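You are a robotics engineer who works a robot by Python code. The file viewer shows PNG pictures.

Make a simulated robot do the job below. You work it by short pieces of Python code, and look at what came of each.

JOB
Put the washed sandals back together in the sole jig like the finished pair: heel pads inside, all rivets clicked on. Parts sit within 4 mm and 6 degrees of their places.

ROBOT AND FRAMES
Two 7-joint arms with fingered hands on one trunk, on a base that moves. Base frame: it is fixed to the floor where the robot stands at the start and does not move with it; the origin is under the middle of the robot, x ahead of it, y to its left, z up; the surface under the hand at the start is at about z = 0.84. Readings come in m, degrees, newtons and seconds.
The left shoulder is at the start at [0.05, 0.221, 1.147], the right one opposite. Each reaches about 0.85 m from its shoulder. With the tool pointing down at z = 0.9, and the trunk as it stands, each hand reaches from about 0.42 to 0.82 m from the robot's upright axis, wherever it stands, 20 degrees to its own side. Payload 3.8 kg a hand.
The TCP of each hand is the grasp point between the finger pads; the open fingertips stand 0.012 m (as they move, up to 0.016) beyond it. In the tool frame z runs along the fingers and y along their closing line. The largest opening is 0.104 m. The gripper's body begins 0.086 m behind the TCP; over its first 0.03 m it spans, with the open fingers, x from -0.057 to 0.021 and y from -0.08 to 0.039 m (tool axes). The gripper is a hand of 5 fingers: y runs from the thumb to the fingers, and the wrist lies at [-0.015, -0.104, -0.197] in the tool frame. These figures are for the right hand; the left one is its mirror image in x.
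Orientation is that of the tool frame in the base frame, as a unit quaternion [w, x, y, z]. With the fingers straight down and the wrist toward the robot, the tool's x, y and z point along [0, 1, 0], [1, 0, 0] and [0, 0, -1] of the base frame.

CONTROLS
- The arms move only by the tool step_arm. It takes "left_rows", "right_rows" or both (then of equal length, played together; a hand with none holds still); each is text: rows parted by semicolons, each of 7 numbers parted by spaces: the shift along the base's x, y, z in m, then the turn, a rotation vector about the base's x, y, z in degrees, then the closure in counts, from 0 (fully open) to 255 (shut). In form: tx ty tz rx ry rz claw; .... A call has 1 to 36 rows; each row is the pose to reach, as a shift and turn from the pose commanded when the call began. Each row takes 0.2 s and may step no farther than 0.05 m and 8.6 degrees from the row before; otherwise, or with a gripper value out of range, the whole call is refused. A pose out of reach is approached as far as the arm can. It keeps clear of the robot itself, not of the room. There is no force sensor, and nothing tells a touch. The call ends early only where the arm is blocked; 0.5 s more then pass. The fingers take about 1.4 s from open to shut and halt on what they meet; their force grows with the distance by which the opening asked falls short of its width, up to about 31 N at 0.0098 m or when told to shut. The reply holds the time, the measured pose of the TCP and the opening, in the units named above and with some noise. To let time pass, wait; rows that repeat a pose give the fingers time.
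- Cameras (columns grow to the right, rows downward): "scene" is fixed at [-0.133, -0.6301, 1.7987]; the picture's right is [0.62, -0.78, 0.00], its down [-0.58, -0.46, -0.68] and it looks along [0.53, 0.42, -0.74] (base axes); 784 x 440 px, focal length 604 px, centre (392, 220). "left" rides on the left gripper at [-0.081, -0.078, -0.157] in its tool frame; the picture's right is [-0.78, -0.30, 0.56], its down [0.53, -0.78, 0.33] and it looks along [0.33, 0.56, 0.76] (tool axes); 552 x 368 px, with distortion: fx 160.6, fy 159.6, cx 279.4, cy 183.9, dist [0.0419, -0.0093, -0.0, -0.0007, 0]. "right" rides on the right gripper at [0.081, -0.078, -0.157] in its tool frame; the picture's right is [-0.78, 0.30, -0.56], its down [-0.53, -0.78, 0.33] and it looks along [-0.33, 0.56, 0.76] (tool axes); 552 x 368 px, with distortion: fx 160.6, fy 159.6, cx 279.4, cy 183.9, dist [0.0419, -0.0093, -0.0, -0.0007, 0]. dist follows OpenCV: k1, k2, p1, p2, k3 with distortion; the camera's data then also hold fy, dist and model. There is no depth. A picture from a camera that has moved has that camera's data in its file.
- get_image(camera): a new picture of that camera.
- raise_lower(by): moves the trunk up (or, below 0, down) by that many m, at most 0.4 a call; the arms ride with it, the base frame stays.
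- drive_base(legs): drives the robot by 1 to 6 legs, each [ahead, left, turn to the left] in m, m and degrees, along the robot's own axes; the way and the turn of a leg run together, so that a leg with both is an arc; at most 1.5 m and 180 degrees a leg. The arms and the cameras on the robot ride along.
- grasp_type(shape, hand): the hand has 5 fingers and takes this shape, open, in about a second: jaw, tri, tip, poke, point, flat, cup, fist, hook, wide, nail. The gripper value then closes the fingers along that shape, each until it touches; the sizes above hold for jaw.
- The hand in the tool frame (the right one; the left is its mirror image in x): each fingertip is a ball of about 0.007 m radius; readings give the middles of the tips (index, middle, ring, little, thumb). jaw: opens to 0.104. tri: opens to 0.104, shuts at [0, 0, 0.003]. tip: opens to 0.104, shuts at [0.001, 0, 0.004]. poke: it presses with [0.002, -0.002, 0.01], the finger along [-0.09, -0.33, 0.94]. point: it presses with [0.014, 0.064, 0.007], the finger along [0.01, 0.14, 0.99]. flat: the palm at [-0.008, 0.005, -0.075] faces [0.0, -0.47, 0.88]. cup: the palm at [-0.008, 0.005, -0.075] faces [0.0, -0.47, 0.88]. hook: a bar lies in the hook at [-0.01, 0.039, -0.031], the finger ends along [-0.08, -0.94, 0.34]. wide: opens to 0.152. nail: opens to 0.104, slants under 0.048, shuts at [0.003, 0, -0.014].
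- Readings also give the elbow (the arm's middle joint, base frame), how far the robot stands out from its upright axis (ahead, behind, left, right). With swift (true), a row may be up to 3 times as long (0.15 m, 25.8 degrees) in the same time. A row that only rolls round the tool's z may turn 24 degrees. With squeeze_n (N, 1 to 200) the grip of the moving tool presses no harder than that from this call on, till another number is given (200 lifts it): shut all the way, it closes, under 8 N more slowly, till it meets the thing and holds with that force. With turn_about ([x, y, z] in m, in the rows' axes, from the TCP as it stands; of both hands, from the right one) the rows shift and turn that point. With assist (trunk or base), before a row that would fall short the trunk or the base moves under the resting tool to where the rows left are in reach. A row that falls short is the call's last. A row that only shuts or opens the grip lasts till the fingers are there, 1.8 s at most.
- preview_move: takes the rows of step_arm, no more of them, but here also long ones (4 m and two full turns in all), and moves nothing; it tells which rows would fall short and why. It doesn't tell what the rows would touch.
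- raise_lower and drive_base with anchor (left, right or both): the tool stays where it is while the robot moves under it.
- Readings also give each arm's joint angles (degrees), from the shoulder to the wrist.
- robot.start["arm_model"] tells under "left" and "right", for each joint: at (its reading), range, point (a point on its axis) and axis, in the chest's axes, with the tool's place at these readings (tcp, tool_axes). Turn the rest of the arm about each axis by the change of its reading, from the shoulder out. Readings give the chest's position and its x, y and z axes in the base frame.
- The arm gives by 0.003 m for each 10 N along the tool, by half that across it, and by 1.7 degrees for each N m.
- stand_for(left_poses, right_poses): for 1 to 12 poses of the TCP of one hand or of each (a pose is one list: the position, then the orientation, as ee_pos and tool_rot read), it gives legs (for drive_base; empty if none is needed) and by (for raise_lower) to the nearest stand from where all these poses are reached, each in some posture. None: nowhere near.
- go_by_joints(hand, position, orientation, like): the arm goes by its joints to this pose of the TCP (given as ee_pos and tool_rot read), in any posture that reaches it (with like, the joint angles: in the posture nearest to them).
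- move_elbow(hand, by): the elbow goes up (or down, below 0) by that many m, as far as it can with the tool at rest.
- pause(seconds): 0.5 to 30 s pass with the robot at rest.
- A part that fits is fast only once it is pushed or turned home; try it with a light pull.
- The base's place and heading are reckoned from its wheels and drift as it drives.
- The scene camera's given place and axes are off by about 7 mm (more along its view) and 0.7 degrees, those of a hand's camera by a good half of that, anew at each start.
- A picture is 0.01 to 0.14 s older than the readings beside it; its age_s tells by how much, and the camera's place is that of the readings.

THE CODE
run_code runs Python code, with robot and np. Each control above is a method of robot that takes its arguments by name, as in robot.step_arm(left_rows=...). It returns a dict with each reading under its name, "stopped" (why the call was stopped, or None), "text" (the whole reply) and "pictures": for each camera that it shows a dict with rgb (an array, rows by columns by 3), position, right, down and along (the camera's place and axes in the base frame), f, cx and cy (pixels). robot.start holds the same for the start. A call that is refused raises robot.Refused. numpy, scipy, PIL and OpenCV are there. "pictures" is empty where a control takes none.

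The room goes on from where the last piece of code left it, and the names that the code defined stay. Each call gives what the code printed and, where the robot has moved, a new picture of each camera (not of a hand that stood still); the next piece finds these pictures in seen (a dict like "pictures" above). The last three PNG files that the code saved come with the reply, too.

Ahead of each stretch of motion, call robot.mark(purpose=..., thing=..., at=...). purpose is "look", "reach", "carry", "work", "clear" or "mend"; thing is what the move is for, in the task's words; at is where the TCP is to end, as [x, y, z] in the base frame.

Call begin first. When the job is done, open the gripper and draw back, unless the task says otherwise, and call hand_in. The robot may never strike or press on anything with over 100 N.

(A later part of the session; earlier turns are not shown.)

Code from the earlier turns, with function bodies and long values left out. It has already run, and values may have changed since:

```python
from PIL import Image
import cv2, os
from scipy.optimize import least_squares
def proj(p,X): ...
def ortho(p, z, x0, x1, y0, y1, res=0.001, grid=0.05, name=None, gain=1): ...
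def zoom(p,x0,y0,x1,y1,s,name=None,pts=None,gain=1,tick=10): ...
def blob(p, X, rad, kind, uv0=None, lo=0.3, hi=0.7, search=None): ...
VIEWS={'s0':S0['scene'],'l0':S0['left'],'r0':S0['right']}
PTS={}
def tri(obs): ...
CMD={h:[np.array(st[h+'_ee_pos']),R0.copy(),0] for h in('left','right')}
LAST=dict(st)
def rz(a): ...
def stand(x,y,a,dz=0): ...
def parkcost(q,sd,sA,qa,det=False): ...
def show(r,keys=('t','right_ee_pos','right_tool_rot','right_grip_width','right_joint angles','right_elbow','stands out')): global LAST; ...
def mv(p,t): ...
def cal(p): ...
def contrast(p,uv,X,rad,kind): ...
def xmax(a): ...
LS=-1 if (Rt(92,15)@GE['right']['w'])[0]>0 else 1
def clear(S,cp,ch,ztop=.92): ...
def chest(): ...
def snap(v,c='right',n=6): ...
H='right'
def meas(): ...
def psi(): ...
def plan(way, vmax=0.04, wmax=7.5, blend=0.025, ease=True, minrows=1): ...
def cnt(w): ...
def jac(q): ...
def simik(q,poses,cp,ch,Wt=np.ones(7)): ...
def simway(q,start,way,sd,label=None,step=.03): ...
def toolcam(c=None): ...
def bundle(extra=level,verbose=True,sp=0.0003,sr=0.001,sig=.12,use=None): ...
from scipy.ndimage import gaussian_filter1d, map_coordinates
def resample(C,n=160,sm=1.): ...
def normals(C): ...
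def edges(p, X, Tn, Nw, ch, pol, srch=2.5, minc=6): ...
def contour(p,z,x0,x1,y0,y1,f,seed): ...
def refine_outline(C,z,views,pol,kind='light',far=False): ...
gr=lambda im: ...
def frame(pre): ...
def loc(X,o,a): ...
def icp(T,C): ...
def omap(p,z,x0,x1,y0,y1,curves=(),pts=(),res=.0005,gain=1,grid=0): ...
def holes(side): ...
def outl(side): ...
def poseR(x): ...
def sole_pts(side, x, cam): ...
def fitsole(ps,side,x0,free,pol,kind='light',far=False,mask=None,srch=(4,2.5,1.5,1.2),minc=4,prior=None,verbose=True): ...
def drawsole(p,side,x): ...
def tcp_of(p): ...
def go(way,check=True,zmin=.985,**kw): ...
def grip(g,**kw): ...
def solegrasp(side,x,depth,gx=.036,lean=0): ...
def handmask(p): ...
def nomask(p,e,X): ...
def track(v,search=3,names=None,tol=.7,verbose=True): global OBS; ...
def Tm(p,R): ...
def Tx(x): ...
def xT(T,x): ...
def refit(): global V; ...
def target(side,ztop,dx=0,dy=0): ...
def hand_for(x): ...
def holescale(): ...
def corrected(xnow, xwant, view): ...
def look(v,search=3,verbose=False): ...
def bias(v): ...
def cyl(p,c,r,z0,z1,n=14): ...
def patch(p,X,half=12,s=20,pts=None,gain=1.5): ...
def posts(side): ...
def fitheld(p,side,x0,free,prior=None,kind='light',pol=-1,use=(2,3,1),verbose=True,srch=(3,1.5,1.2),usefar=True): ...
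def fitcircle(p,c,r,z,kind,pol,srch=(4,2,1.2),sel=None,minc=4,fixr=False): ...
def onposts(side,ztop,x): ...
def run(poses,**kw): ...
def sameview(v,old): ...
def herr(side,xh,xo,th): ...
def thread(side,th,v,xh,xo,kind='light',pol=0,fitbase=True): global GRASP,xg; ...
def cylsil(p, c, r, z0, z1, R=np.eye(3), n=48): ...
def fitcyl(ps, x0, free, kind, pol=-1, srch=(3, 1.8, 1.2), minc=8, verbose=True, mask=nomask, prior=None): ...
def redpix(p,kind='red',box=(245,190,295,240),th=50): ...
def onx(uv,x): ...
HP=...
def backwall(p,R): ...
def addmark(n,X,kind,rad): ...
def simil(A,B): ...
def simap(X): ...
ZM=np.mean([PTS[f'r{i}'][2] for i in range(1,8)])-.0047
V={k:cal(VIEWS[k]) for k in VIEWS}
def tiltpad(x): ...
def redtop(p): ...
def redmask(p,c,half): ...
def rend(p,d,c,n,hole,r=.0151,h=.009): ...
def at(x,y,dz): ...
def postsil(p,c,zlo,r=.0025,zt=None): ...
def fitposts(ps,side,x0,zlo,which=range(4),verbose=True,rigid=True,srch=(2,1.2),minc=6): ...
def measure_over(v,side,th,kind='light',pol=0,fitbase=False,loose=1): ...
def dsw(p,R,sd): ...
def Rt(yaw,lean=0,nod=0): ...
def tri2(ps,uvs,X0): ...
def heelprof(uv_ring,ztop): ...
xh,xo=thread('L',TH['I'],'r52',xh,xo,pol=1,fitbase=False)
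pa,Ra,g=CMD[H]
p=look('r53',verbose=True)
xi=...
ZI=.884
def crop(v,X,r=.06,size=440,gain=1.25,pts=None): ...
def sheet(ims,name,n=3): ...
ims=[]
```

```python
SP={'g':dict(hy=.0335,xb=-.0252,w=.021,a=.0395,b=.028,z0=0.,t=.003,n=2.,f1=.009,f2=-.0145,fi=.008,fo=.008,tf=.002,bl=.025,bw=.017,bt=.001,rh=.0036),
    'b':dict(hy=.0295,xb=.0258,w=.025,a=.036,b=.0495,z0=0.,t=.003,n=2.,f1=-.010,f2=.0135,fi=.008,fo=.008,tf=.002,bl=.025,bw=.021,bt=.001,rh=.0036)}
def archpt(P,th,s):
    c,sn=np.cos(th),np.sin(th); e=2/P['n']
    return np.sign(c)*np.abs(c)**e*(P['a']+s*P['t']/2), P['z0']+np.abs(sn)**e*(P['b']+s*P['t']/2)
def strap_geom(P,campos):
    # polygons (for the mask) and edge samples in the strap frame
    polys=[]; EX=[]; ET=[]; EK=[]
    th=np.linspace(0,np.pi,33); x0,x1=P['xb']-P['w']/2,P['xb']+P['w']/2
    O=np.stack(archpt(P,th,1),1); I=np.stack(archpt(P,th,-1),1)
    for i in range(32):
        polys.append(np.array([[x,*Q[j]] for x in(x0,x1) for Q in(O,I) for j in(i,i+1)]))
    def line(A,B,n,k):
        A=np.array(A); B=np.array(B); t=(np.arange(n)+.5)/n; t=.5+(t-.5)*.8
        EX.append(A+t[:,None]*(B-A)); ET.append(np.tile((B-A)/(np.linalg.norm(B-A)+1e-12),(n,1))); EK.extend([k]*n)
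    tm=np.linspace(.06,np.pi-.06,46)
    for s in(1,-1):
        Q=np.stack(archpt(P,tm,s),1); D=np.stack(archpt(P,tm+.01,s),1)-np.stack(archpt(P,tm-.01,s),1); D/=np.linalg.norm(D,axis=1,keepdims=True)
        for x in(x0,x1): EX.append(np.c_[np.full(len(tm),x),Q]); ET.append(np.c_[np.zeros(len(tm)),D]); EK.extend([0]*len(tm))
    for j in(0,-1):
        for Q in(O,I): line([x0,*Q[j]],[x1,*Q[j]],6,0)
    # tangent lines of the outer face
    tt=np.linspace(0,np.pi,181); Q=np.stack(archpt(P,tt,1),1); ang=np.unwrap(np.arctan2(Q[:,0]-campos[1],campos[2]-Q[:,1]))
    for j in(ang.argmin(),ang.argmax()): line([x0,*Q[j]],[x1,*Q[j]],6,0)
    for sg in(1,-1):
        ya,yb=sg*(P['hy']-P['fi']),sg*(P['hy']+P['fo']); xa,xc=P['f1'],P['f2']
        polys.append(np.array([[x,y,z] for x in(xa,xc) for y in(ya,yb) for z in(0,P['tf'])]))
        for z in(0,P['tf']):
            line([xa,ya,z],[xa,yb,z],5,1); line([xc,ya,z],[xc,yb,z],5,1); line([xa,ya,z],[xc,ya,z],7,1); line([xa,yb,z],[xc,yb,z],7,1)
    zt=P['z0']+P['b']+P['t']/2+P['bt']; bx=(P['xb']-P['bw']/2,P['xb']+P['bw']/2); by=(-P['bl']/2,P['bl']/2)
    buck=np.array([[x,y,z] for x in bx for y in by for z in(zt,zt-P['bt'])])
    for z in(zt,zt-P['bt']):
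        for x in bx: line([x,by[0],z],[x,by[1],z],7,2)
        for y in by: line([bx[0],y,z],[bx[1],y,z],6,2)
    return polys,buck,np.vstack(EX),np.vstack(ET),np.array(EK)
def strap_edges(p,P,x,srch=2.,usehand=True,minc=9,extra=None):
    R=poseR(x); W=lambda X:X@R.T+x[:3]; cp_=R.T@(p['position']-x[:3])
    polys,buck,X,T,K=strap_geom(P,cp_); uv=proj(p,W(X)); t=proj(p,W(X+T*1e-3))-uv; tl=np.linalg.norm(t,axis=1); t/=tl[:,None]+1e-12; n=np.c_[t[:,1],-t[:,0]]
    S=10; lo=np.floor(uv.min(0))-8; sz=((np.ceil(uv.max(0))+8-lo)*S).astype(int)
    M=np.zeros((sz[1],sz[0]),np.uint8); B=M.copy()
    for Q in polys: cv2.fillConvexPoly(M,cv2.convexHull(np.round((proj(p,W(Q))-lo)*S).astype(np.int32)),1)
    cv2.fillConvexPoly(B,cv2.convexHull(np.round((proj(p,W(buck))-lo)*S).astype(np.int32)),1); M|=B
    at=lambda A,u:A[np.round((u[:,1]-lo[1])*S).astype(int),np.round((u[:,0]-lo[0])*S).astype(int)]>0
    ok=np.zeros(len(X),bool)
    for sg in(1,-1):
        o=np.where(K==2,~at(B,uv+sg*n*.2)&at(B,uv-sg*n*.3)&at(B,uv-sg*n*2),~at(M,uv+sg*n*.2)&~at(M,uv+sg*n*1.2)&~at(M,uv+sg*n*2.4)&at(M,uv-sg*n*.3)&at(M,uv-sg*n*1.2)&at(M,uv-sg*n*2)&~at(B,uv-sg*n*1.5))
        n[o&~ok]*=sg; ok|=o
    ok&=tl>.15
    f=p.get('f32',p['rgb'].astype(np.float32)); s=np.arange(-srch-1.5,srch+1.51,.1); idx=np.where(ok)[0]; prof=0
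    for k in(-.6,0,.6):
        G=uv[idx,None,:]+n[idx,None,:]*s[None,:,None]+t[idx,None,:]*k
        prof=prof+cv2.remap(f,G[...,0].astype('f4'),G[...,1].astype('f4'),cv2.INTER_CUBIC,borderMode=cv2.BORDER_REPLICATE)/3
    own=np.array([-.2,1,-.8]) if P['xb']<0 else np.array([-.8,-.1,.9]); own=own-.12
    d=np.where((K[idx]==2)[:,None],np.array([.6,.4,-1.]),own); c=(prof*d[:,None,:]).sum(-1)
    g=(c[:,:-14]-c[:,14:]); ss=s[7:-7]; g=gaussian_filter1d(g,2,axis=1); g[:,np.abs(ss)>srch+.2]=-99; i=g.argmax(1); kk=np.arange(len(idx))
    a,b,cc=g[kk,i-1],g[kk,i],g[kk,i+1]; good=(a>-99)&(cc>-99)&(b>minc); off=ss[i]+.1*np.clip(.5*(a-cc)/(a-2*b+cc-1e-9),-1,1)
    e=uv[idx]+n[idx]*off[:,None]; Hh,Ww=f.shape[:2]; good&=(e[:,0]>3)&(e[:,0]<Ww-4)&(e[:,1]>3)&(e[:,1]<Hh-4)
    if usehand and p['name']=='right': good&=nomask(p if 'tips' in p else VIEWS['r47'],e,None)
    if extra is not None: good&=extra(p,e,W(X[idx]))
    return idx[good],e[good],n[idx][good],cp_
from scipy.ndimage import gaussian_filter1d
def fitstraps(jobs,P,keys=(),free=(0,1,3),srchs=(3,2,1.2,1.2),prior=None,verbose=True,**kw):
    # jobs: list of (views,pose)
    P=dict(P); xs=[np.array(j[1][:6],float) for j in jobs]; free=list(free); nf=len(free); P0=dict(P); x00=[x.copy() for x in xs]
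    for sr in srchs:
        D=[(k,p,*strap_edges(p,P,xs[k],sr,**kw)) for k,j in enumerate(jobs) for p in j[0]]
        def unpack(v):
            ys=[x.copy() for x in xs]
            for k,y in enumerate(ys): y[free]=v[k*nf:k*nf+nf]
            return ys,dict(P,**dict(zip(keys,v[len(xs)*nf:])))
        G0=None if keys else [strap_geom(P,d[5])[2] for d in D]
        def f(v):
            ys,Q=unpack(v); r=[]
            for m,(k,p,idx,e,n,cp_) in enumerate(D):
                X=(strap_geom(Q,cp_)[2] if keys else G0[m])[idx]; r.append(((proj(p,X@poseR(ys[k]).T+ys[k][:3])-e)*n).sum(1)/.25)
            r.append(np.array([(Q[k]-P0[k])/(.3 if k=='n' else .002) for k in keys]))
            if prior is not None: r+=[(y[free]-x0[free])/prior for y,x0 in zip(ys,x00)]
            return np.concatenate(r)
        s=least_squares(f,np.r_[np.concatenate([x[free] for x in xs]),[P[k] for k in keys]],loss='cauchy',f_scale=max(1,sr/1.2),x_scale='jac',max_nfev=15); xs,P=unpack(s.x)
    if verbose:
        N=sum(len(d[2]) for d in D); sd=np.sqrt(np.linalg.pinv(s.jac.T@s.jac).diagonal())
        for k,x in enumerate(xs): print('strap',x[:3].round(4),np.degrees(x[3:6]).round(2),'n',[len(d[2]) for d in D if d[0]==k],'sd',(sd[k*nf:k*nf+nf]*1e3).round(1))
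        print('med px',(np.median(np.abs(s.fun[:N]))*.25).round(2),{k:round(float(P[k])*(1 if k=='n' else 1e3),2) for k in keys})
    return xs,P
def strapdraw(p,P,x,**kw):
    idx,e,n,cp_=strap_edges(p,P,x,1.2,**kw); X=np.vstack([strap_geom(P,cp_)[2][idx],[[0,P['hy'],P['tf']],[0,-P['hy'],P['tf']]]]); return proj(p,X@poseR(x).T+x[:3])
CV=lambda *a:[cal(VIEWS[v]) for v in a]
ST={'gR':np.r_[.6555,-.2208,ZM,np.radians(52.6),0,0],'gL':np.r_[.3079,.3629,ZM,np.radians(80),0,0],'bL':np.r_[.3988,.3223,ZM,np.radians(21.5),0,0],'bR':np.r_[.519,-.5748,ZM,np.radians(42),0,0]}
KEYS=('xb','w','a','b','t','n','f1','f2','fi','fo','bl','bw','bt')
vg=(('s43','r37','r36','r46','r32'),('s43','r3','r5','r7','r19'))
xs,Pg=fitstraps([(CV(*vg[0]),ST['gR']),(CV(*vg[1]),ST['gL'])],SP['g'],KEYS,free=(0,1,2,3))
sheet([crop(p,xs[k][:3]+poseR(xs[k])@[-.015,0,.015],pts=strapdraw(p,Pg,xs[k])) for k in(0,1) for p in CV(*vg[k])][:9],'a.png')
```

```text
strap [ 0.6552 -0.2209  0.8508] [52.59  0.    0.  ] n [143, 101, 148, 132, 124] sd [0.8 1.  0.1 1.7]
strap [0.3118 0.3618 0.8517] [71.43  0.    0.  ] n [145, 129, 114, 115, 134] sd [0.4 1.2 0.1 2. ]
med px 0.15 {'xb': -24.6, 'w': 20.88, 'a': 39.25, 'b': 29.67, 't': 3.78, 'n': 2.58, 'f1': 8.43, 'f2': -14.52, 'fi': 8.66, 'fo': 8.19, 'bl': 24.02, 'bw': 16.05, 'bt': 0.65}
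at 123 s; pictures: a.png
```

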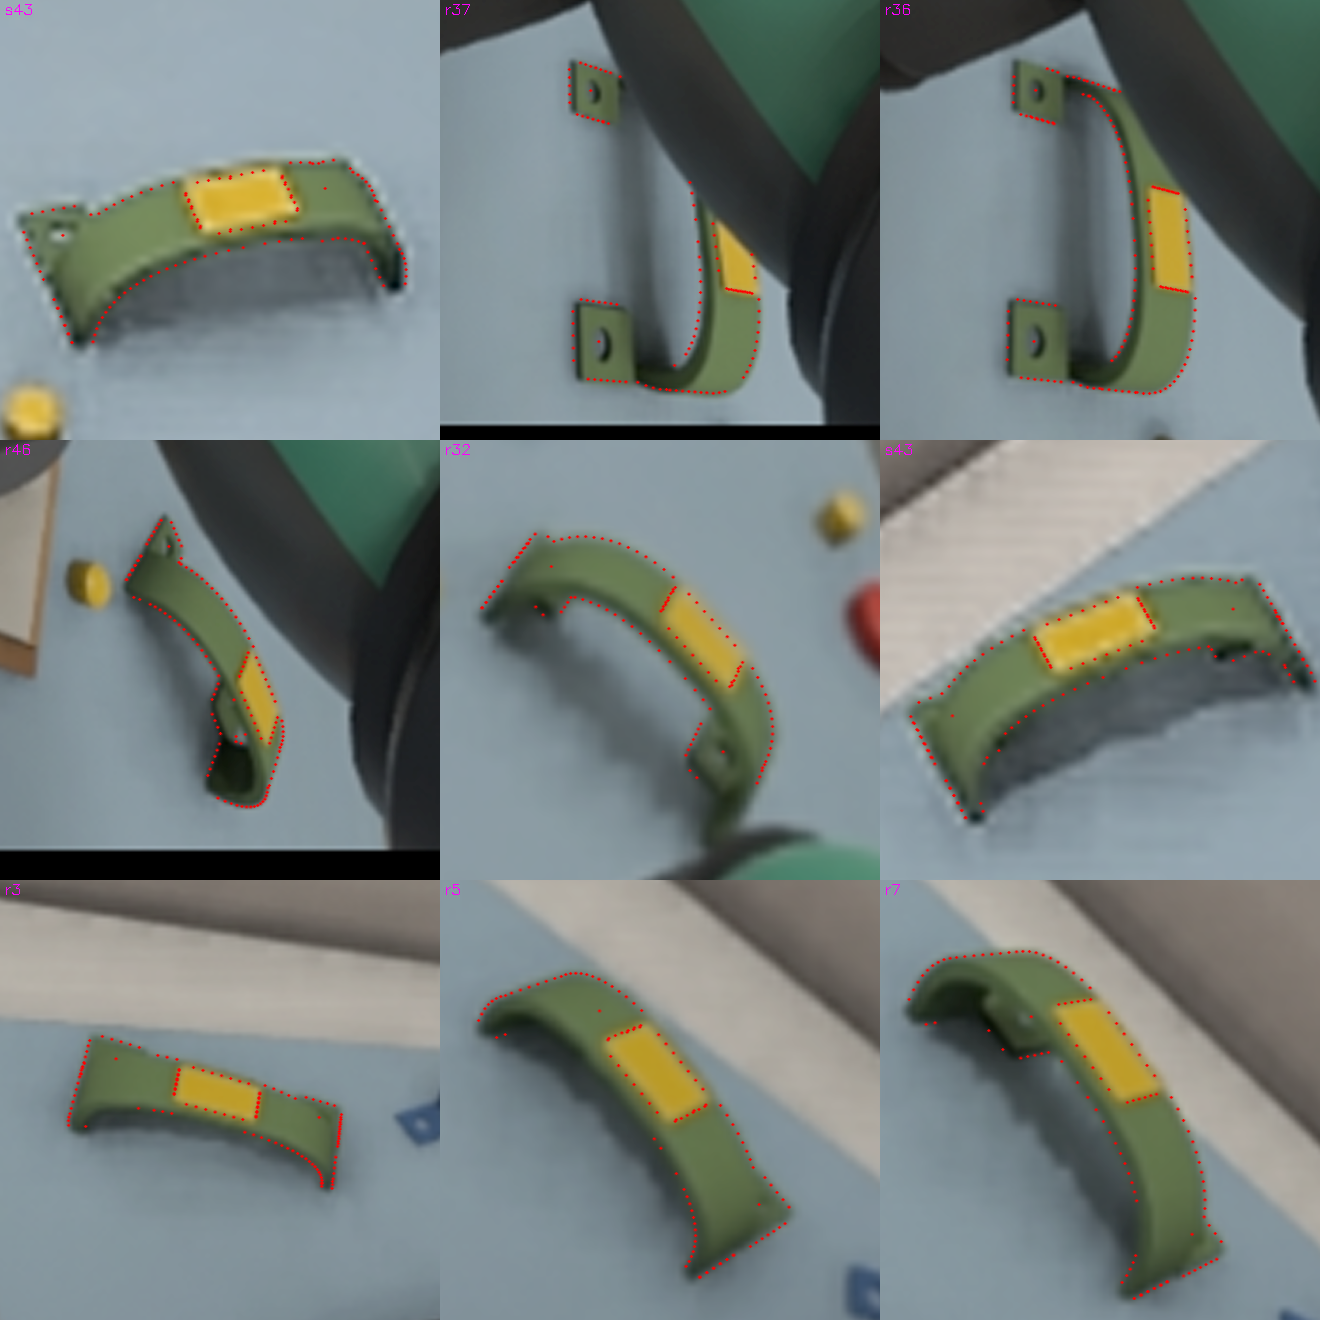

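```python
xs,Pg=fitstraps([(CV(*vg[0]),xs[0]),(CV(*vg[1]),xs[1])],Pg,KEYS,free=(0,1,2,3),srchs=(1.5,1.2)); ST['gR'],ST['gL']=xs
vb=(('s43','r3','r2','r19','r53'),('s43',))
xs,Pb=fitstraps([(CV(*vb[0]),ST['bL']),(CV(*vb[1]),ST['bR'])],dict(SP['b'],n=2.5,t=.0035,bl=.024),KEYS,free=(0,1,3),srchs=(3,2,1.5,1.2,1.2)); ST['bL'],ST['bR']=xs
sheet([crop(p,xs[k][:3]+poseR(xs[k])@[.015,0,.025],pts=strapdraw(p,Pb,xs[k])) for k in(0,1) for p in CV(*vb[k])][:9],'a.png')
def footmap(p,P,x,sg,r=.016,N=320,gain=1.2):
    g=np.linspace(r,-r,N); A,B=np.meshgrid(g,g,indexing='ij'); X=np.stack([A,B+sg*P['hy'],np.full_like(A,P['tf'])],-1)@poseR(x).T+x[:3]
    uv=proj(p,X).astype('f4'); im=cv2.remap(p['rgb'],uv[...,0],uv[...,1],cv2.INTER_CUBIC); im=(255*(im/255.)**(1/gain)).astype(np.uint8)
    cv2.circle(im,(N//2,N//2),int(P['rh']/r*N/2),(255,0,0),1); cv2.drawMarker(im,(N//2,N//2),(255,0,0),0,5,1); return im
sheet([footmap(p,Pg,ST['gR'],sg) for p in CV('r36','r37') for sg in(1,-1)]+[footmap(p,Pb,ST['bL'],sg) for p in CV('s43','r3') for sg in(1,-1)]+[footmap(p,Pb,ST['bR'],sg) for p in CV('s43') for sg in(1,-1)]+[footmap(p,Pb,ST['bL'],sg) for p in CV('r19') for sg in(1,-1)],'b.png',4)
```

```text
strap [ 0.6552 -0.2209  0.8508] [52.58  0.    0.  ] n [139, 110, 146, 131, 123] sd [0.7 0.9 0.1 1.7]
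strap [0.3118 0.3619 0.8517] [71.42  0.    0.  ] n [148, 129, 110, 115, 134] sd [0.4 1.1 0.1 2. ]
med px 0.15 {'xb': -24.6, 'w': 20.89, 'a': 39.24, 'b': 29.65, 't': 3.77, 'n': 2.58, 'f1': 8.43, 'f2': -14.52, 'fi': 8.66, 'fo': 8.19, 'bl': 24.02, 'bw': 15.91, 'bt': 0.72}
strap [0.3986 0.3233 0.8515] [22.27  0.    0.  ] n [162, 166, 164, 154, 142] sd [1.2 0.5 2.2]
strap [ 0.5194 -0.5743  0.8515] [41.46  0.    0.  ] n [163] sd [1.  0.9 3.5]
med px 0.08 {'xb': 25.72, 'w': 25.16, 'a': 35.27, 'b': 49.03, 't': 3.31, 'n': 2.71, 'f1': -9.12, 'f2': 12.76, 'fi': 8.55, 'fo': 8.38, 'bl': 22.98, 'bw': 17.55, 'bt': 2.01}
at 123 s; pictures: a.png, b.png
```

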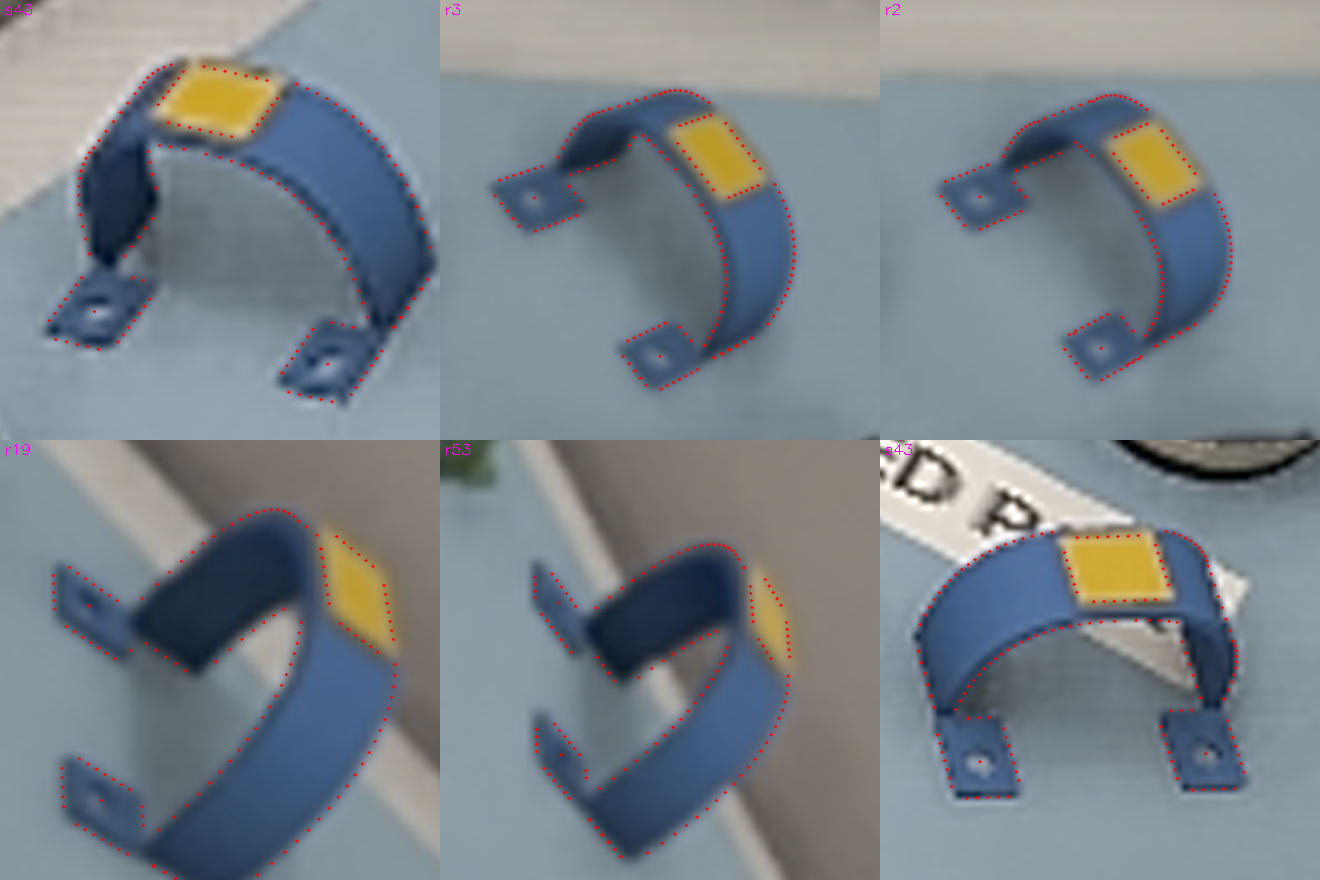

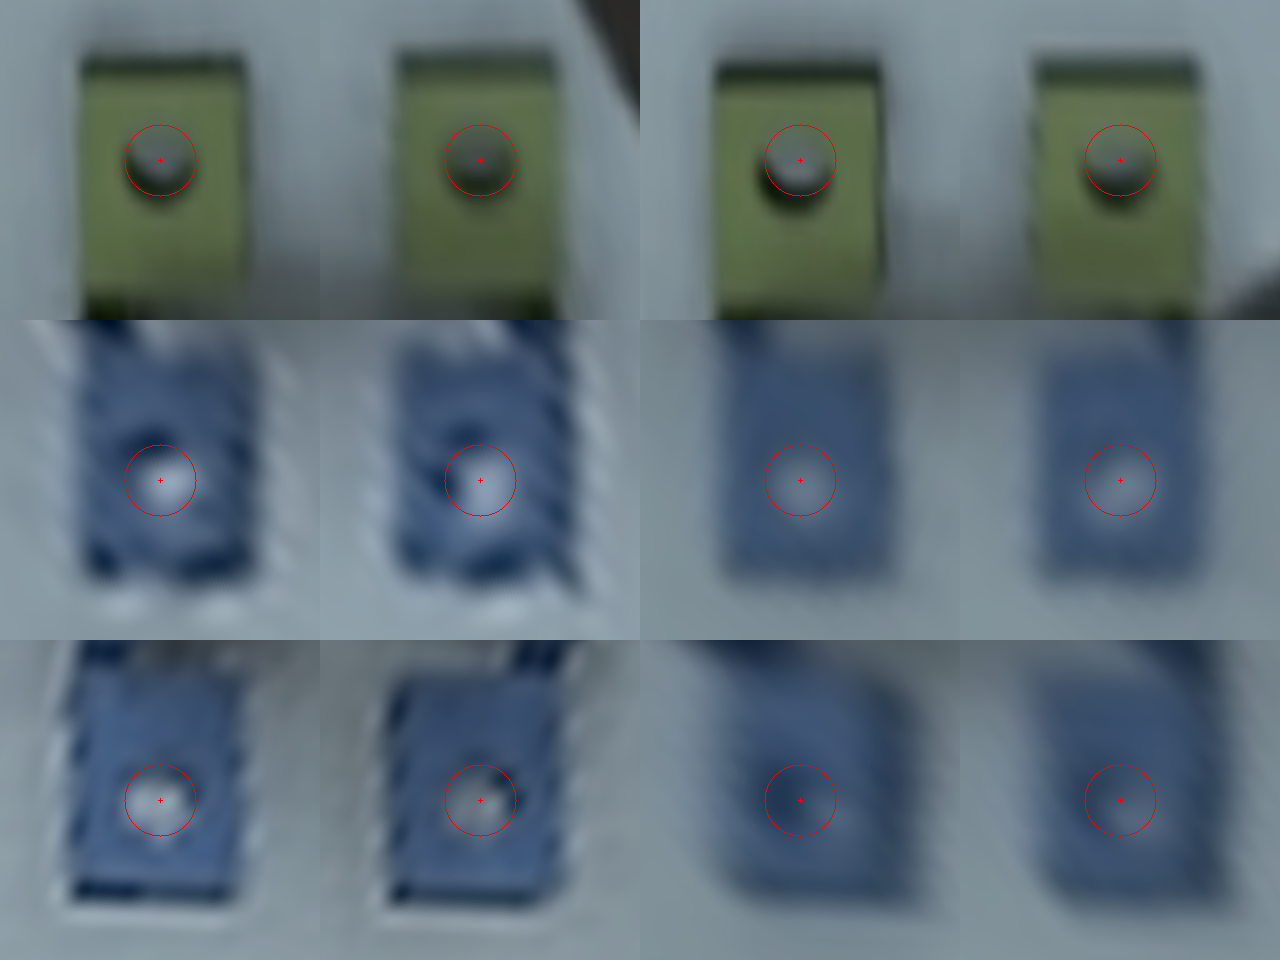

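```python
def shiftP(P,d): return dict(P,xb=P['xb']-d,f1=P['f1']-d,f2=P['f2']-d,rh=.0038)
for k,d in(('gR',-.0013),('gL',-.0013),('bL',.0005),('bR',.0005)): ST[k]=ST[k].copy(); ST[k][:3]+=poseR(ST[k])@[d,0,0]
SP={'g':shiftP(Pg,-.0013),'b':shiftP(Pb,.0005)}; print({k:{a:round(float(b),4) for a,b in P.items()} for k,P in SP.items()})
def strapseat(kind,side,z=None):
    Pq=np.array(posts(side))[:,:2]; c=Pq[:2].mean(0) if kind=='g' else Pq[2:].mean(0); l=(Pq[0]-Pq[1]) if kind=='g' else (Pq[2]-Pq[3])
    return np.r_[c,ZI if z is None else z,np.arctan2(-l[0],l[1]),0,0]
def graspB(kind,x,h,lean=0):
    R=Rt(90+np.degrees(x[3]),LS*lean); c=x[:3]+rz(x[3])@np.array([SP[kind]['xb'],.0005,h]); return c-R@np.array([-.0025,0,.0035]),R
for k in 'gb':
    for s in 'LR': print(k,s,strapseat(k,s).round(4),np.linalg.norm(np.diff(np.array(posts(s))[:2] if k=='g' else np.array(posts(s))[2:],axis=0)).round(4))
q=LAST['right_joint angles']; cur=CMD[H][:2]
for k,h in(('g',.0125),('b',.016)):
    pg,Rg=graspB(k,ST[k+'L'],h); pp,Rp=graspB(k,strapseat(k,'L'),h); print(pg.round(4),pp.round(4))
    q=simway(q,cur,[(cur[0]+[0,0,.05],cur[1]),(pg+[0,-.02,.07],Rg),(pg,Rg)],chest(),'reach')
    q=simway(q,(pg,Rg),[(pg+[0,0,.07],Rg),(pp+[0,0,.05],Rp),(pp,Rp)],chest(),'place'); cur=(pp,Rp)
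```

```text
{'g': {'hy': 0.0335, 'xb': -0.0233, 'w': 0.0209, 'a': 0.0392, 'b': 0.0296, 'z0': 0.0, 't': 0.0038, 'n': 2.5827, 'f1': 0.0097, 'f2': -0.0132, 'fi': 0.0087, 'fo': 0.0082, 'tf': 0.002, 'bl': 0.024, 'bw': 0.0159, 'bt': 0.0007, 'rh': 0.0038}, 'b': {'hy': 0.0295, 'xb': 0.0252, 'w': 0.0252, 'a': 0.0353, 'b': 0.049, 'z0': 0.0, 't': 0.0033, 'n': 2.7087, 'f1': -0.0096, 'f2': 0.0123, 'fi': 0.0085, 'fo': 0.0084, 'tf': 0.002, 'bl': 0.023, 'bw': 0.0175, 'bt': 0.002, 'rh': 0.0038}}
g L [ 0.4604 -0.0694  0.884   0.0241  0.      0.    ] 0.067
g R [ 0.4663 -0.192   0.884   0.0507  0.      0.    ] 0.067
b L [ 0.3746 -0.0705  0.884   0.0258  0.      0.    ] 0.059
b R [ 0.3806 -0.1974  0.884   0.049   0.      0.    ] 0.059
[0.3027 0.3363 0.8677] [ 0.4346 -0.0695  0.9   ]
reach    elbow zmin 0.994 ymin -0.34 end [ 0.37 -0.    0.99] margin 8 (j2) q [ 82.  39. -61.  88. 108. -92. -69.]
place    elbow zmin 0.999 ymin -0.32 end [ 0.16 -0.32  1.15] margin 18 (j2) q [ 77. 128. -73. 114. 138. -64. -70.]
[0.4199 0.3326 0.871 ] [ 0.3973 -0.0694  0.9035]
reach    elbow zmin 0.979 ymin -0.32 end [ 0.37 -0.06  0.98] margin 18 (j2) q [ 74.  48. -48.  89.  91. -77. -36.]
place    elbow zmin 0.984 ymin -0.32 end [ 0.13 -0.32  1.17] margin 10 (j2) q [ 75. 136. -72. 122. 142. -61. -72.]
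at 123 s; pictures: none, as the robot has not moved
```

```python
print(HP.round(3).tolist())
def seq(q,cur,sd,verbose=True):
    L=[]
    for k,h in(('g',.0125),('b',.016)):
        L+=[(k+' pick',)+graspB(k,ST[k+'L'],h),(k+' put',)+graspB(k,strapseat(k,'L'),h)]
    Pq=np.array(posts('L'))[:,:2]
    for n,yaw,i,ln in(('r1',80,0,0),('r3',70,1,0),('r4',70,2,-12),('r2',-40,3,-12)):
        L+=[(n,np.r_[PTS[n][:2],.866],Rt(yaw,ln)),('post%d'%i,np.r_[Pq[i],.90],Rt(88,ln))]
    for n,p_,R_ in L:
        q=simway(q,cur,[(np.r_[cur[0][:2],.96],cur[1]),(np.r_[p_[:2],.96],R_),(p_,R_)],sd,n); cur=(p_,R_)
        print('          d',dsw(p_,R_,sd).round(3),'wall',backwall(p_,R_).round(3)) if n=='r2' else None
for dz in(-.07,-.02):
    print('dz',dz); sd=stand(-.1215,.0466,45.3,dz) if dz!=-.07 else chest()
    q=simik(LAST['right_joint angles'],[(CMD[H][0]+[0,0,dz+.07],CMD[H][1],0)]*3,*sd)[-1]
    seq(q,(CMD[H][0]+[0,0,dz+.07],CMD[H][1]),sd)
```

```text
[[0.009, 0.047, -0.028, 0.011], [-0.009, 0.05, -0.03, 0.011], [0.012, 0.028, -0.08, 0.012], [-0.046, 0.022, -0.08, 0.012], [-0.028, 0.02, -0.04, 0.011], [-0.042, 0.015, -0.048, 0.011], [-0.045, -0.04, -0.11, 0.013], [0.081, -0.078, -0.157, 0.03], [0.0, -0.04, -0.045, 0.02]]
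dz -0.07
g pick   elbow zmin 0.984 ymin -0.34 end [0.36 0.   0.98] margin 8 (j2) q [ 80.  38. -57.  88. 105. -94. -68.]
g put    elbow zmin 0.989 ymin -0.32 end [ 0.16 -0.32  1.16] margin 15 (j6) q [ 74. 129. -71. 114. 140. -62. -72.]
b pick   elbow zmin 0.965 ymin -0.32 end [ 0.36 -0.05  0.96] margin 17 (j2) q [ 70.  45. -41.  89.  87. -81. -36.]
b put    elbow zmin 0.970 ymin -0.32 end [ 0.13 -0.32  1.18] margin 9 (j2) q [ 71. 137. -71. 122. 144. -59. -74.]
r1       elbow zmin 1.128 ymin -0.32 end [ 0.33 -0.2   1.13] margin 9 (j2) q [-14. 105.  17.  96. 122. -45. -35.]
post0    elbow zmin 0.885 ymin -0.24 end [ 0.23 -0.23  0.89] margin 2 (j6) q [   2.   47.   55.  112.   87. -110.  -44.]
r3       elbow zmin 0.892 ymin -0.24 end [ 0.29 -0.23  0.97] margin 2 (j6) q [ 11.  67.  38.  69.  85. -90. -56.]
post1    elbow zmin 0.879 ymin -0.24 end [ 0.23 -0.23  0.88] margin -7 (j6) q [   2.   44.   64.  107.   85. -119.  -52.]
r4       elbow zmin 0.885 ymin -0.24 end [ 0.27 -0.23  0.92] margin -7 (j6) q [  6.  56.  53.  81.  72. -92. -62.]
post2    elbow zmin 0.826 ymin -0.24 end [ 0.16 -0.2   0.83] margin -5 (j6) q [  -1.   27.   67.  139.   82. -117.  -46.]
r2       elbow zmin 0.832 ymin -0.24 end [ 0.38 -0.05  1.07] margin -5 (j6) q [-70. 133.  33.  11. 107. -68.  49.]
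          d 0.623 wall 0.015
post3    elbow zmin 1.072 ymin -0.34 end [ 0.05 -0.34  1.09] margin -3 (j1) q [100. 149. -83. 133. 124. -64. -69.]
dz -0.02
g pick   elbow zmin 1.047 ymin -0.35 end [ 0.35 -0.01  1.05] margin 12 (j2) q [ 78.  37. -69.  81. 108. -85. -76.]
g put    elbow zmin 1.052 ymin -0.34 end [ 0.18 -0.34  1.19] margin 22 (j2) q [ 74. 123. -81. 113. 134. -56. -72.]
b pick   elbow zmin 1.039 ymin -0.34 end [ 0.36 -0.07  1.04] margin 23 (j2) q [ 72.  47. -59.  82.  94. -68. -41.]
b put    elbow zmin 1.044 ymin -0.34 end [ 0.15 -0.34  1.21] margin 16 (j2) q [ 72. 129. -81. 122. 136. -53. -72.]
r1       elbow zmin 1.076 ymin -0.34 end [ 0.33 -0.21  1.08] margin 16 (j2) q [ 52.  77. -45.  92.  97. -55. -29.]
post0    elbow zmin 1.079 ymin -0.32 end [ 0.21 -0.31  1.21] margin 25 (j5) q [ 60. 118. -70. 111. 138. -49. -68.]
r3       elbow zmin 1.137 ymin -0.32 end [ 0.29 -0.27  1.14] margin 25 (j5) q [ 50.  95. -59.  65. 136. -58. -69.]
post1    elbow zmin 1.141 ymin -0.33 end [ 0.19 -0.33  1.21] margin 20 (j5) q [ 63. 123. -77. 106. 144. -55. -80.]
r4       elbow zmin 1.168 ymin -0.33 end [ 0.26 -0.29  1.17] margin 20 (j5) q [ 57. 106. -72.  78. 140. -43. -77.]
post2    elbow zmin 1.172 ymin -0.33 end [ 0.12 -0.33  1.25] margin 5 (j2) q [ 64. 138. -79. 138. 132. -31. -71.]
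r2       elbow zmin 1.028 ymin -0.33 end [ 0.37 -0.05  1.15] margin -56 (j4) q [-66. 140. -21.  31. 154. -52.  55.]
          d 0.636 wall 0.015
post3    elbow zmin 1.042 ymin -0.08 end [0.29 0.12 1.04] margin -1044 (j5) q [   83.   359.    91.   133.  1202.   135. -1068.]
at 123 s; pictures: none, as the robot has not moved
```

```python
pg,Rg=graspB('g',ST['gL'],.0125)
robot.mark(purpose='reach',thing='green front strap',at=list(pg.round(3)))
pa,Ra,ga=CMD[H]
go([(pa+[0,0,.025],Ra,ga,.015)])
r=robot.raise_lower(by=.05); LAST.update({k:v for k,v in r.items() if k!='pictures'}); print(r['stopped'],meas()[0],chest()[0],r['right_joint angles'])
def resync():
    p_,R_=meas(); CMD[H]=[p_.copy(),R_.copy(),CMD[H][2]]
print(r['text'][:900])
```

```text
t 124.2 stop None pos [ 0.413  -0.0719  0.9115] err [ 1.6 -2.   2.8] rot [-0.24 -0.39 -0.01] w 0.0984 psi 100.9 elbow [0.1034, -0.3375, 1.1336] q [86.8, 138.9, -76.0, 127.7, 130.2, -57.3, -70.5]
None [ 0.4136 -0.0695  0.9593] [-0.11    0.0638  1.1297] [86.4, 134.1, -77.7, 126.2, 125.4, -57.8, -66.1]
t: 125.4
left_ee_pos: [-0.3118, 0.251, 0.6511]
left_tool_rot: [-0.272, -0.105, 0.891, -0.348]
left_grip_width: 0.1037
left_shape: jaw
left_fingertips: [[-0.0062, 0.0583, 0.0026], [0.0114, 0.0592, 0.0031], [0.028, 0.0605, 0.0006], [0.0427, 0.0564, -0.0189], [0.0002, -0.0594, 0.0014]]
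left_joint angles: [-50.8, -2.3, 4.3, 135.1, -18.8, -101.5, 42.5]
left_elbow: [-0.4015, 0.0688, 0.9555]
right_ee_pos: [0.4136, -0.0695, 0.9593]
right_tool_rot: [0.106, -0.014, 0.994, -0.003]
right_grip_width: 0.0984
right_shape: tri
right_fingertips: [[0.0089, 0.0563, 0.0041], [-0.0093, 0.0569, 0.0037], [-0.0252, -0.0071, -0.0551], [-0.0374, -0.008, -0.0617], [0.0, -0.0585, 0.002]]
right_joint angles: [86.4, 134.1, -77.7, 126.2, 125.4, -57.8, -66.1]
right_elbow: [0.1108, -0.3521, 1.1719]
trunk travel left (down, up): [-0.204, 0.252]
robot x, y, heading: [-0.1215, 0.0467, 45.3]
stands out: [0.356, 0.354, 0.358
at 125 s; pictures: scene, right, left
```

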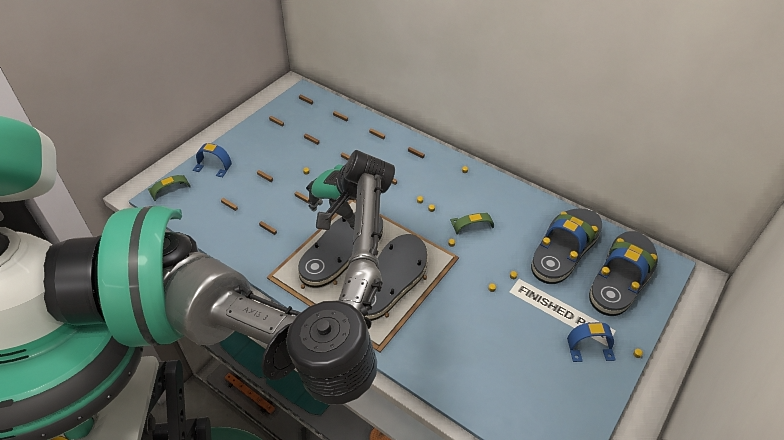

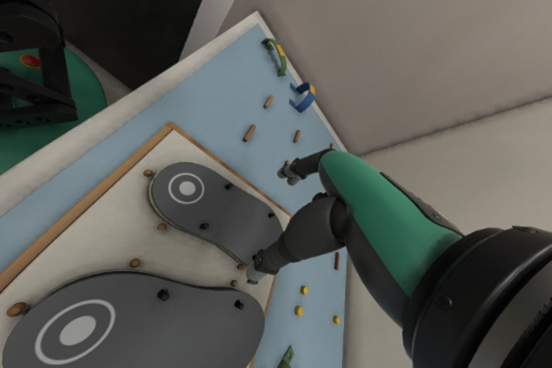

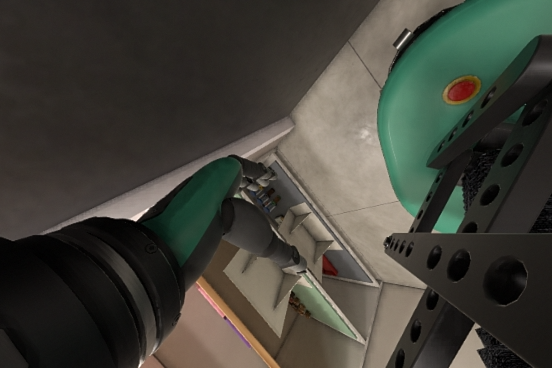

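```python
CMD[H]=[CMD[H][0]+[0,0,.05],CMD[H][1],CMD[H][2]]
p=look('r54',verbose=True)
g=cnt(.100); pre=pg+[0,0,.035]
go([(pg+[.005,-.04,.075],Rg,g),(pre+[0,0,.012],Rg,g,.025),(pre,Rg,g,.012)])
p=look('r55',verbose=True); V['s45']=cal(snap('s45','scene'))
xs,_=fitstraps([([p],ST['gL'])],SP['g'],free=(0,1,2,3),prior=np.array([.003,.003,.001,.03]))
print(ST['gL'].round(4),tcp_of(p)[0].round(4),CMD[H][0].round(4))
sheet([crop(p,pg+[0,0,.01],r=.08,size=1000,pts=strapdraw(p,SP['g'],xs[0]))],'a.png',1)
```

```text
r54 8 ['pL_FR', 'pL_RR', 'pL_H', 'pR_FL', 'pR_RL', 'r2', 'r3', 'r4'] [-1.5 -0.5  0.2  1.3 -1.2  0.1]
t 128.7 stop None pos [0.3043 0.3387 0.9028] err [1.6 2.4 0.1] rot [ 0.11 -0.35  0.35] w 0.0984 psi 76.2 elbow [0.3566, -0.0028, 1.0717] q [85.1, 37.8, -72.7, 81.2, 112.8, -86.5, -74.7]
r55 0 [] [0. 0. 0. 0. 0. 0.]
strap [0.3117 0.3609 0.8516] [71.69  0.    0.  ] n [106] sd [0.1 0.2 0.3 2.6]
med px 0.13 {}
[0.3114 0.3606 0.8517 1.2465 0.     0.    ] [0.3049 0.3391 0.9035] [0.3027 0.3363 0.9027]
at 129 s; pictures: scene, right, a.png
```

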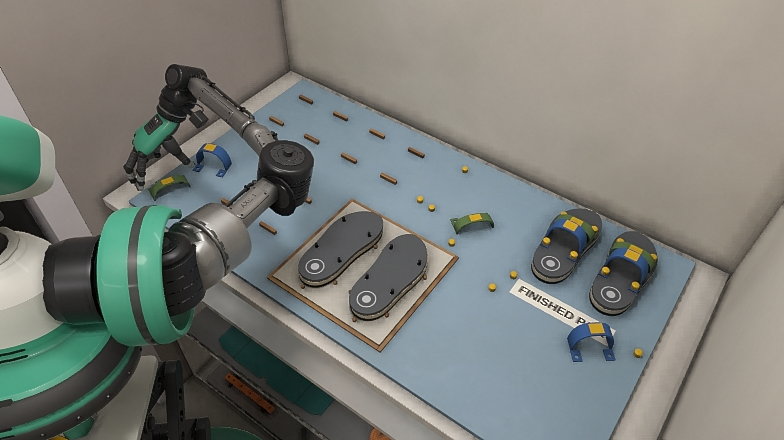

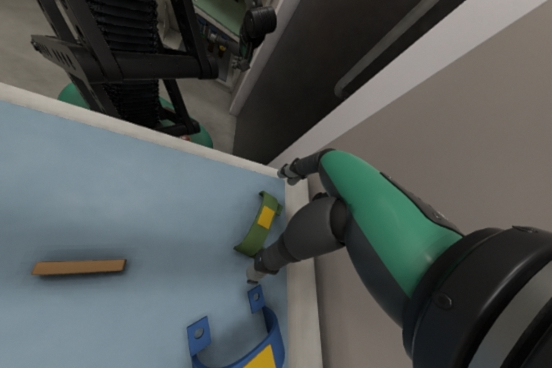

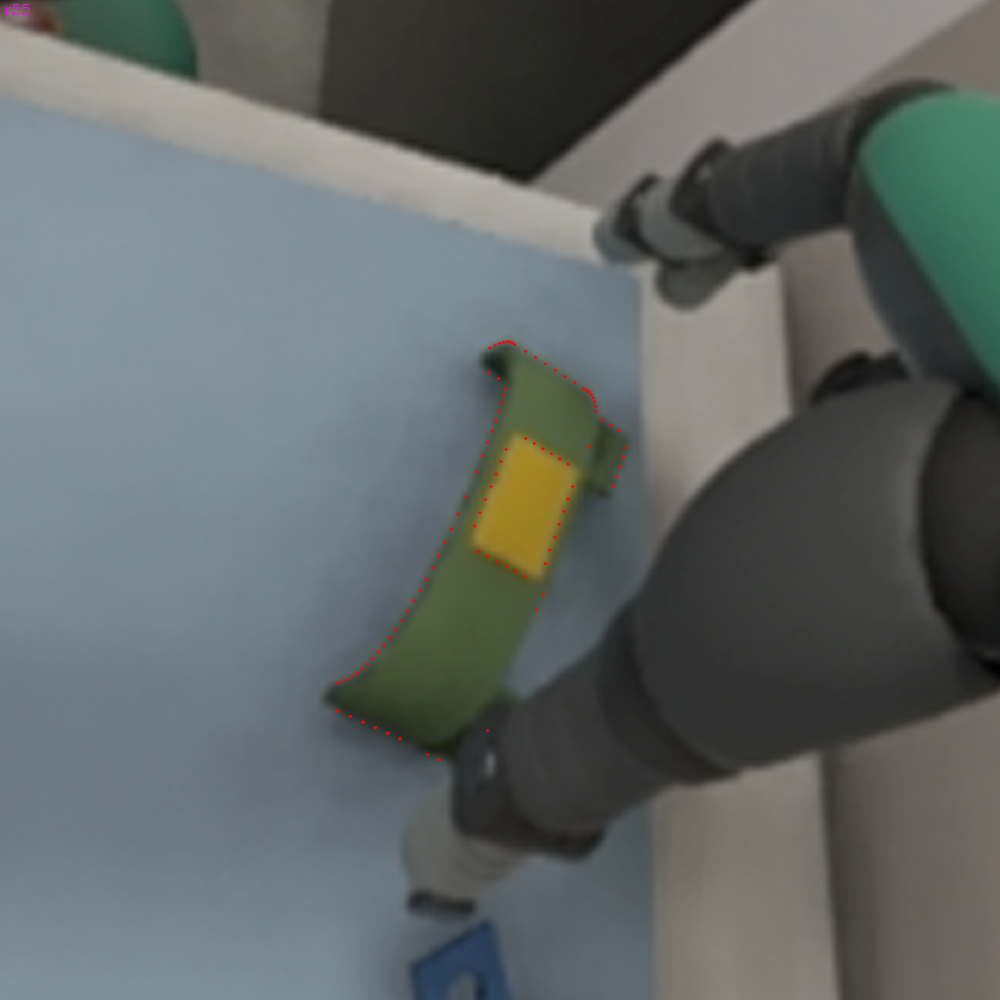

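```python
def graspB(kind,x,h,lean=0):
    R=Rt(90+np.degrees(x[3]),LS*lean); c=x[:3]+rz(x[3])@np.array([SP[kind]['xb'],.0005,h]); return c-R@np.array([-.0008,0,.0035]),R
MEANERR=np.array([.0013,0,.0013])
def aim(target,view,k=.65): return target-(k*(tcp_of(view)[0]-CMD[H][0])+(1-k)*MEANERR)
def tipsin(p,x):
    t,Rr=tcp_of(p); return (p['tips']@Rr.T+t-x[:3])@poseR(x)
xg=xs[0]; pg,Rg=graspB('g',xg,.0125); c=aim(pg,p)
go([(c+[0,0,.012],Rg,CMD[H][2],.015),(c,Rg,CMD[H][2],.008)])
p=look('r56'); xs,_=fitstraps([([p],xg)],SP['g'],free=(0,1,2,3),prior=np.array([.003,.003,.001,.03]),srchs=(2,1.2))
print((tipsin(p,xs[0])[[0,1,4]]-[SP['g']['xb'],0,0]).round(4))
sheet([crop(p,pg+[0,0,.0],r=.08,size=1000,pts=strapdraw(p,SP['g'],xs[0]))],'a.png',1)
```

```text
t 130.2 stop None pos [0.3025 0.3355 0.8686] err [ 0.8 -0.9  2. ] rot [ 0.18 -0.44  0.08] w 0.0984 psi 76.4 elbow [0.3542, -0.0084, 1.0573] q [81.5, 38.2, -73.2, 81.4, 110.8, -83.9, -76.9]
strap [0.3094 0.3618 0.8523] [71.47  0.    0.  ] n [63] sd [0.2 0.2 0.3 3.2]
med px 0.1 {}
[[-0.0129  0.0563  0.0144]
 [ 0.0058  0.0562  0.013 ]
 [-0.0032 -0.0592  0.0153]]
at 130 s; pictures: scene, right, a.png
```

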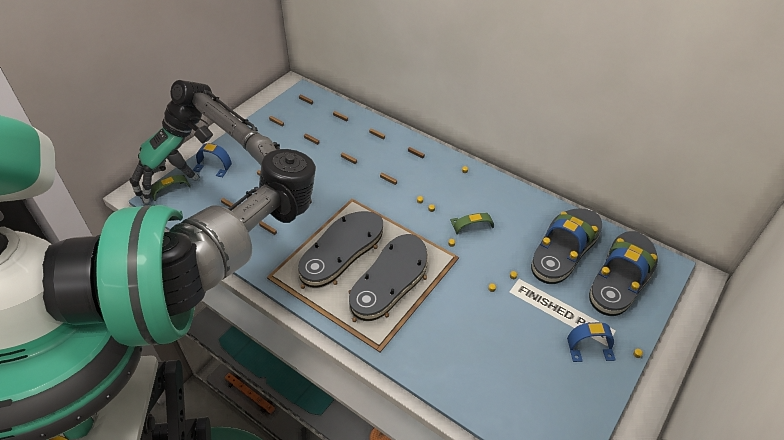

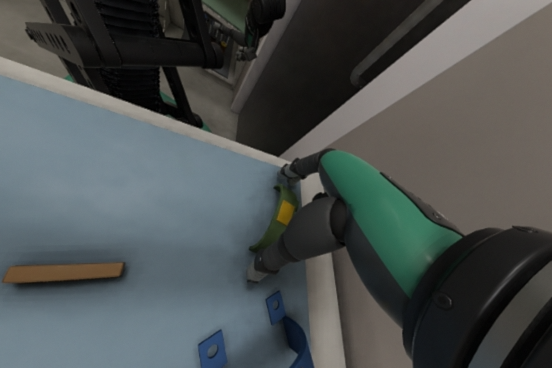

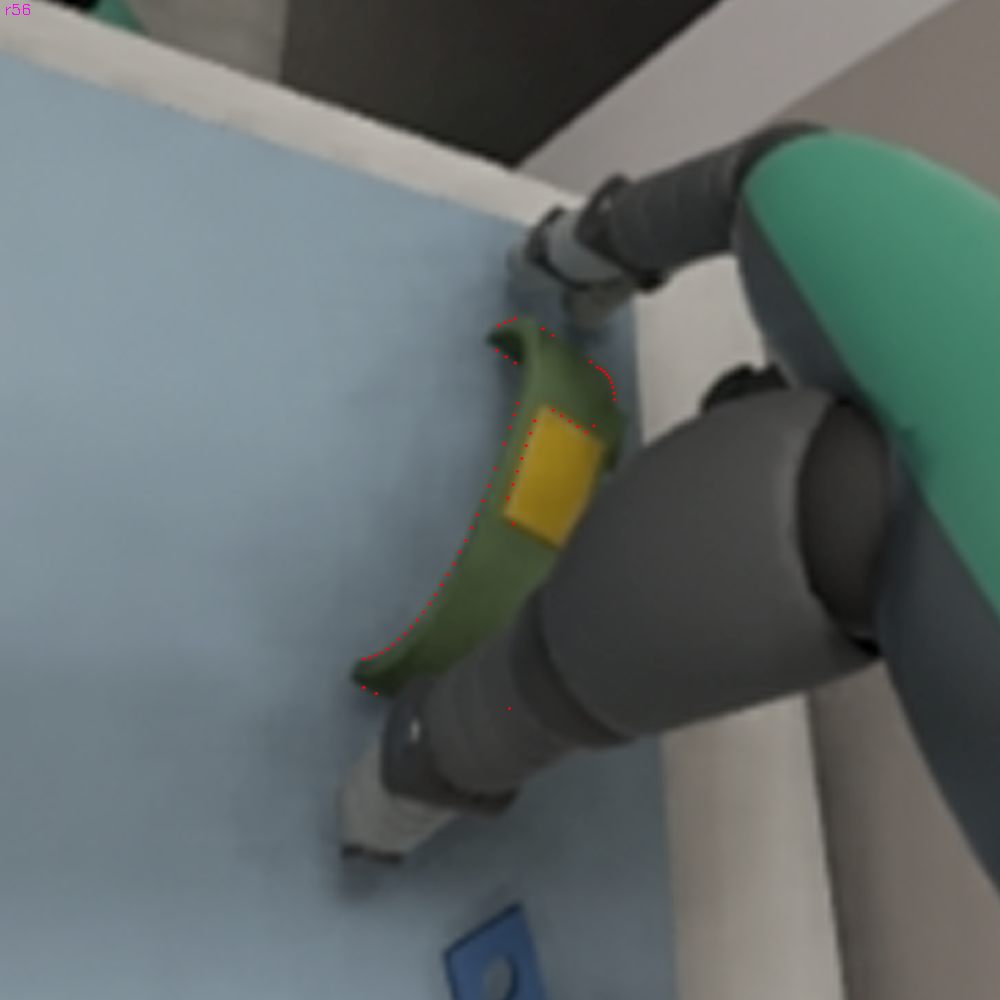

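```python
pa,Ra,ga=CMD[H]; d=rz(xg[3])@np.array([.003,.0008,-.0008])
run([(pa+d,Ra,cnt(.092))])
grip(255,squeeze_n=10)
p=look('r57'); xs,_=fitstraps([([p],xg)],SP['g'],free=(0,1,2,3),prior=np.array([.003,.003,.001,.03]),srchs=(3,2,1.2))
print((tipsin(p,xs[0])[[0,1,4]]-[SP['g']['xb'],0,0]).round(4))
xg=xs[0]; GRASP=np.linalg.inv(Tm(*tcp_of(p)))@Tx(xg)
sheet([crop(p,pg+[0,0,.0],r=.08,size=1000,pts=strapdraw(p,SP['g'],xs[0]))],'a.png',1)
```

```text
t 130.9 stop None pos [0.3042 0.3385 0.8684] err [ 2.3 -1.   2.6] rot [ 0.11 -0.35  0.08] w 0.0933 psi 76.4 elbow [0.353, -0.0032, 1.0597] q [81.6, 37.6, -73.3, 80.5, 110.7, -84.0, -77.1]
t 132.4 stop None pos [0.3042 0.3386 0.868 ] err [ 2.3 -0.9  2.2] rot [ 0.18 -0.44  0.08] w 0.0798 psi 76.3 elbow [0.3509, -0.0028, 1.0563] q [81.5, 37.6, -73.3, 80.5, 110.6, -84.0, -77.2]
strap [0.3071 0.3619 0.8518] [70.7  0.   0. ] n [50] sd [0.3 0.3 0.5 4.2]
med px 0.12 {}
[[-0.0097  0.0463  0.0105]
 [ 0.0091  0.0447  0.0115]
 [-0.0005 -0.0458  0.0134]]
at 132 s; pictures: scene, right, a.png
```

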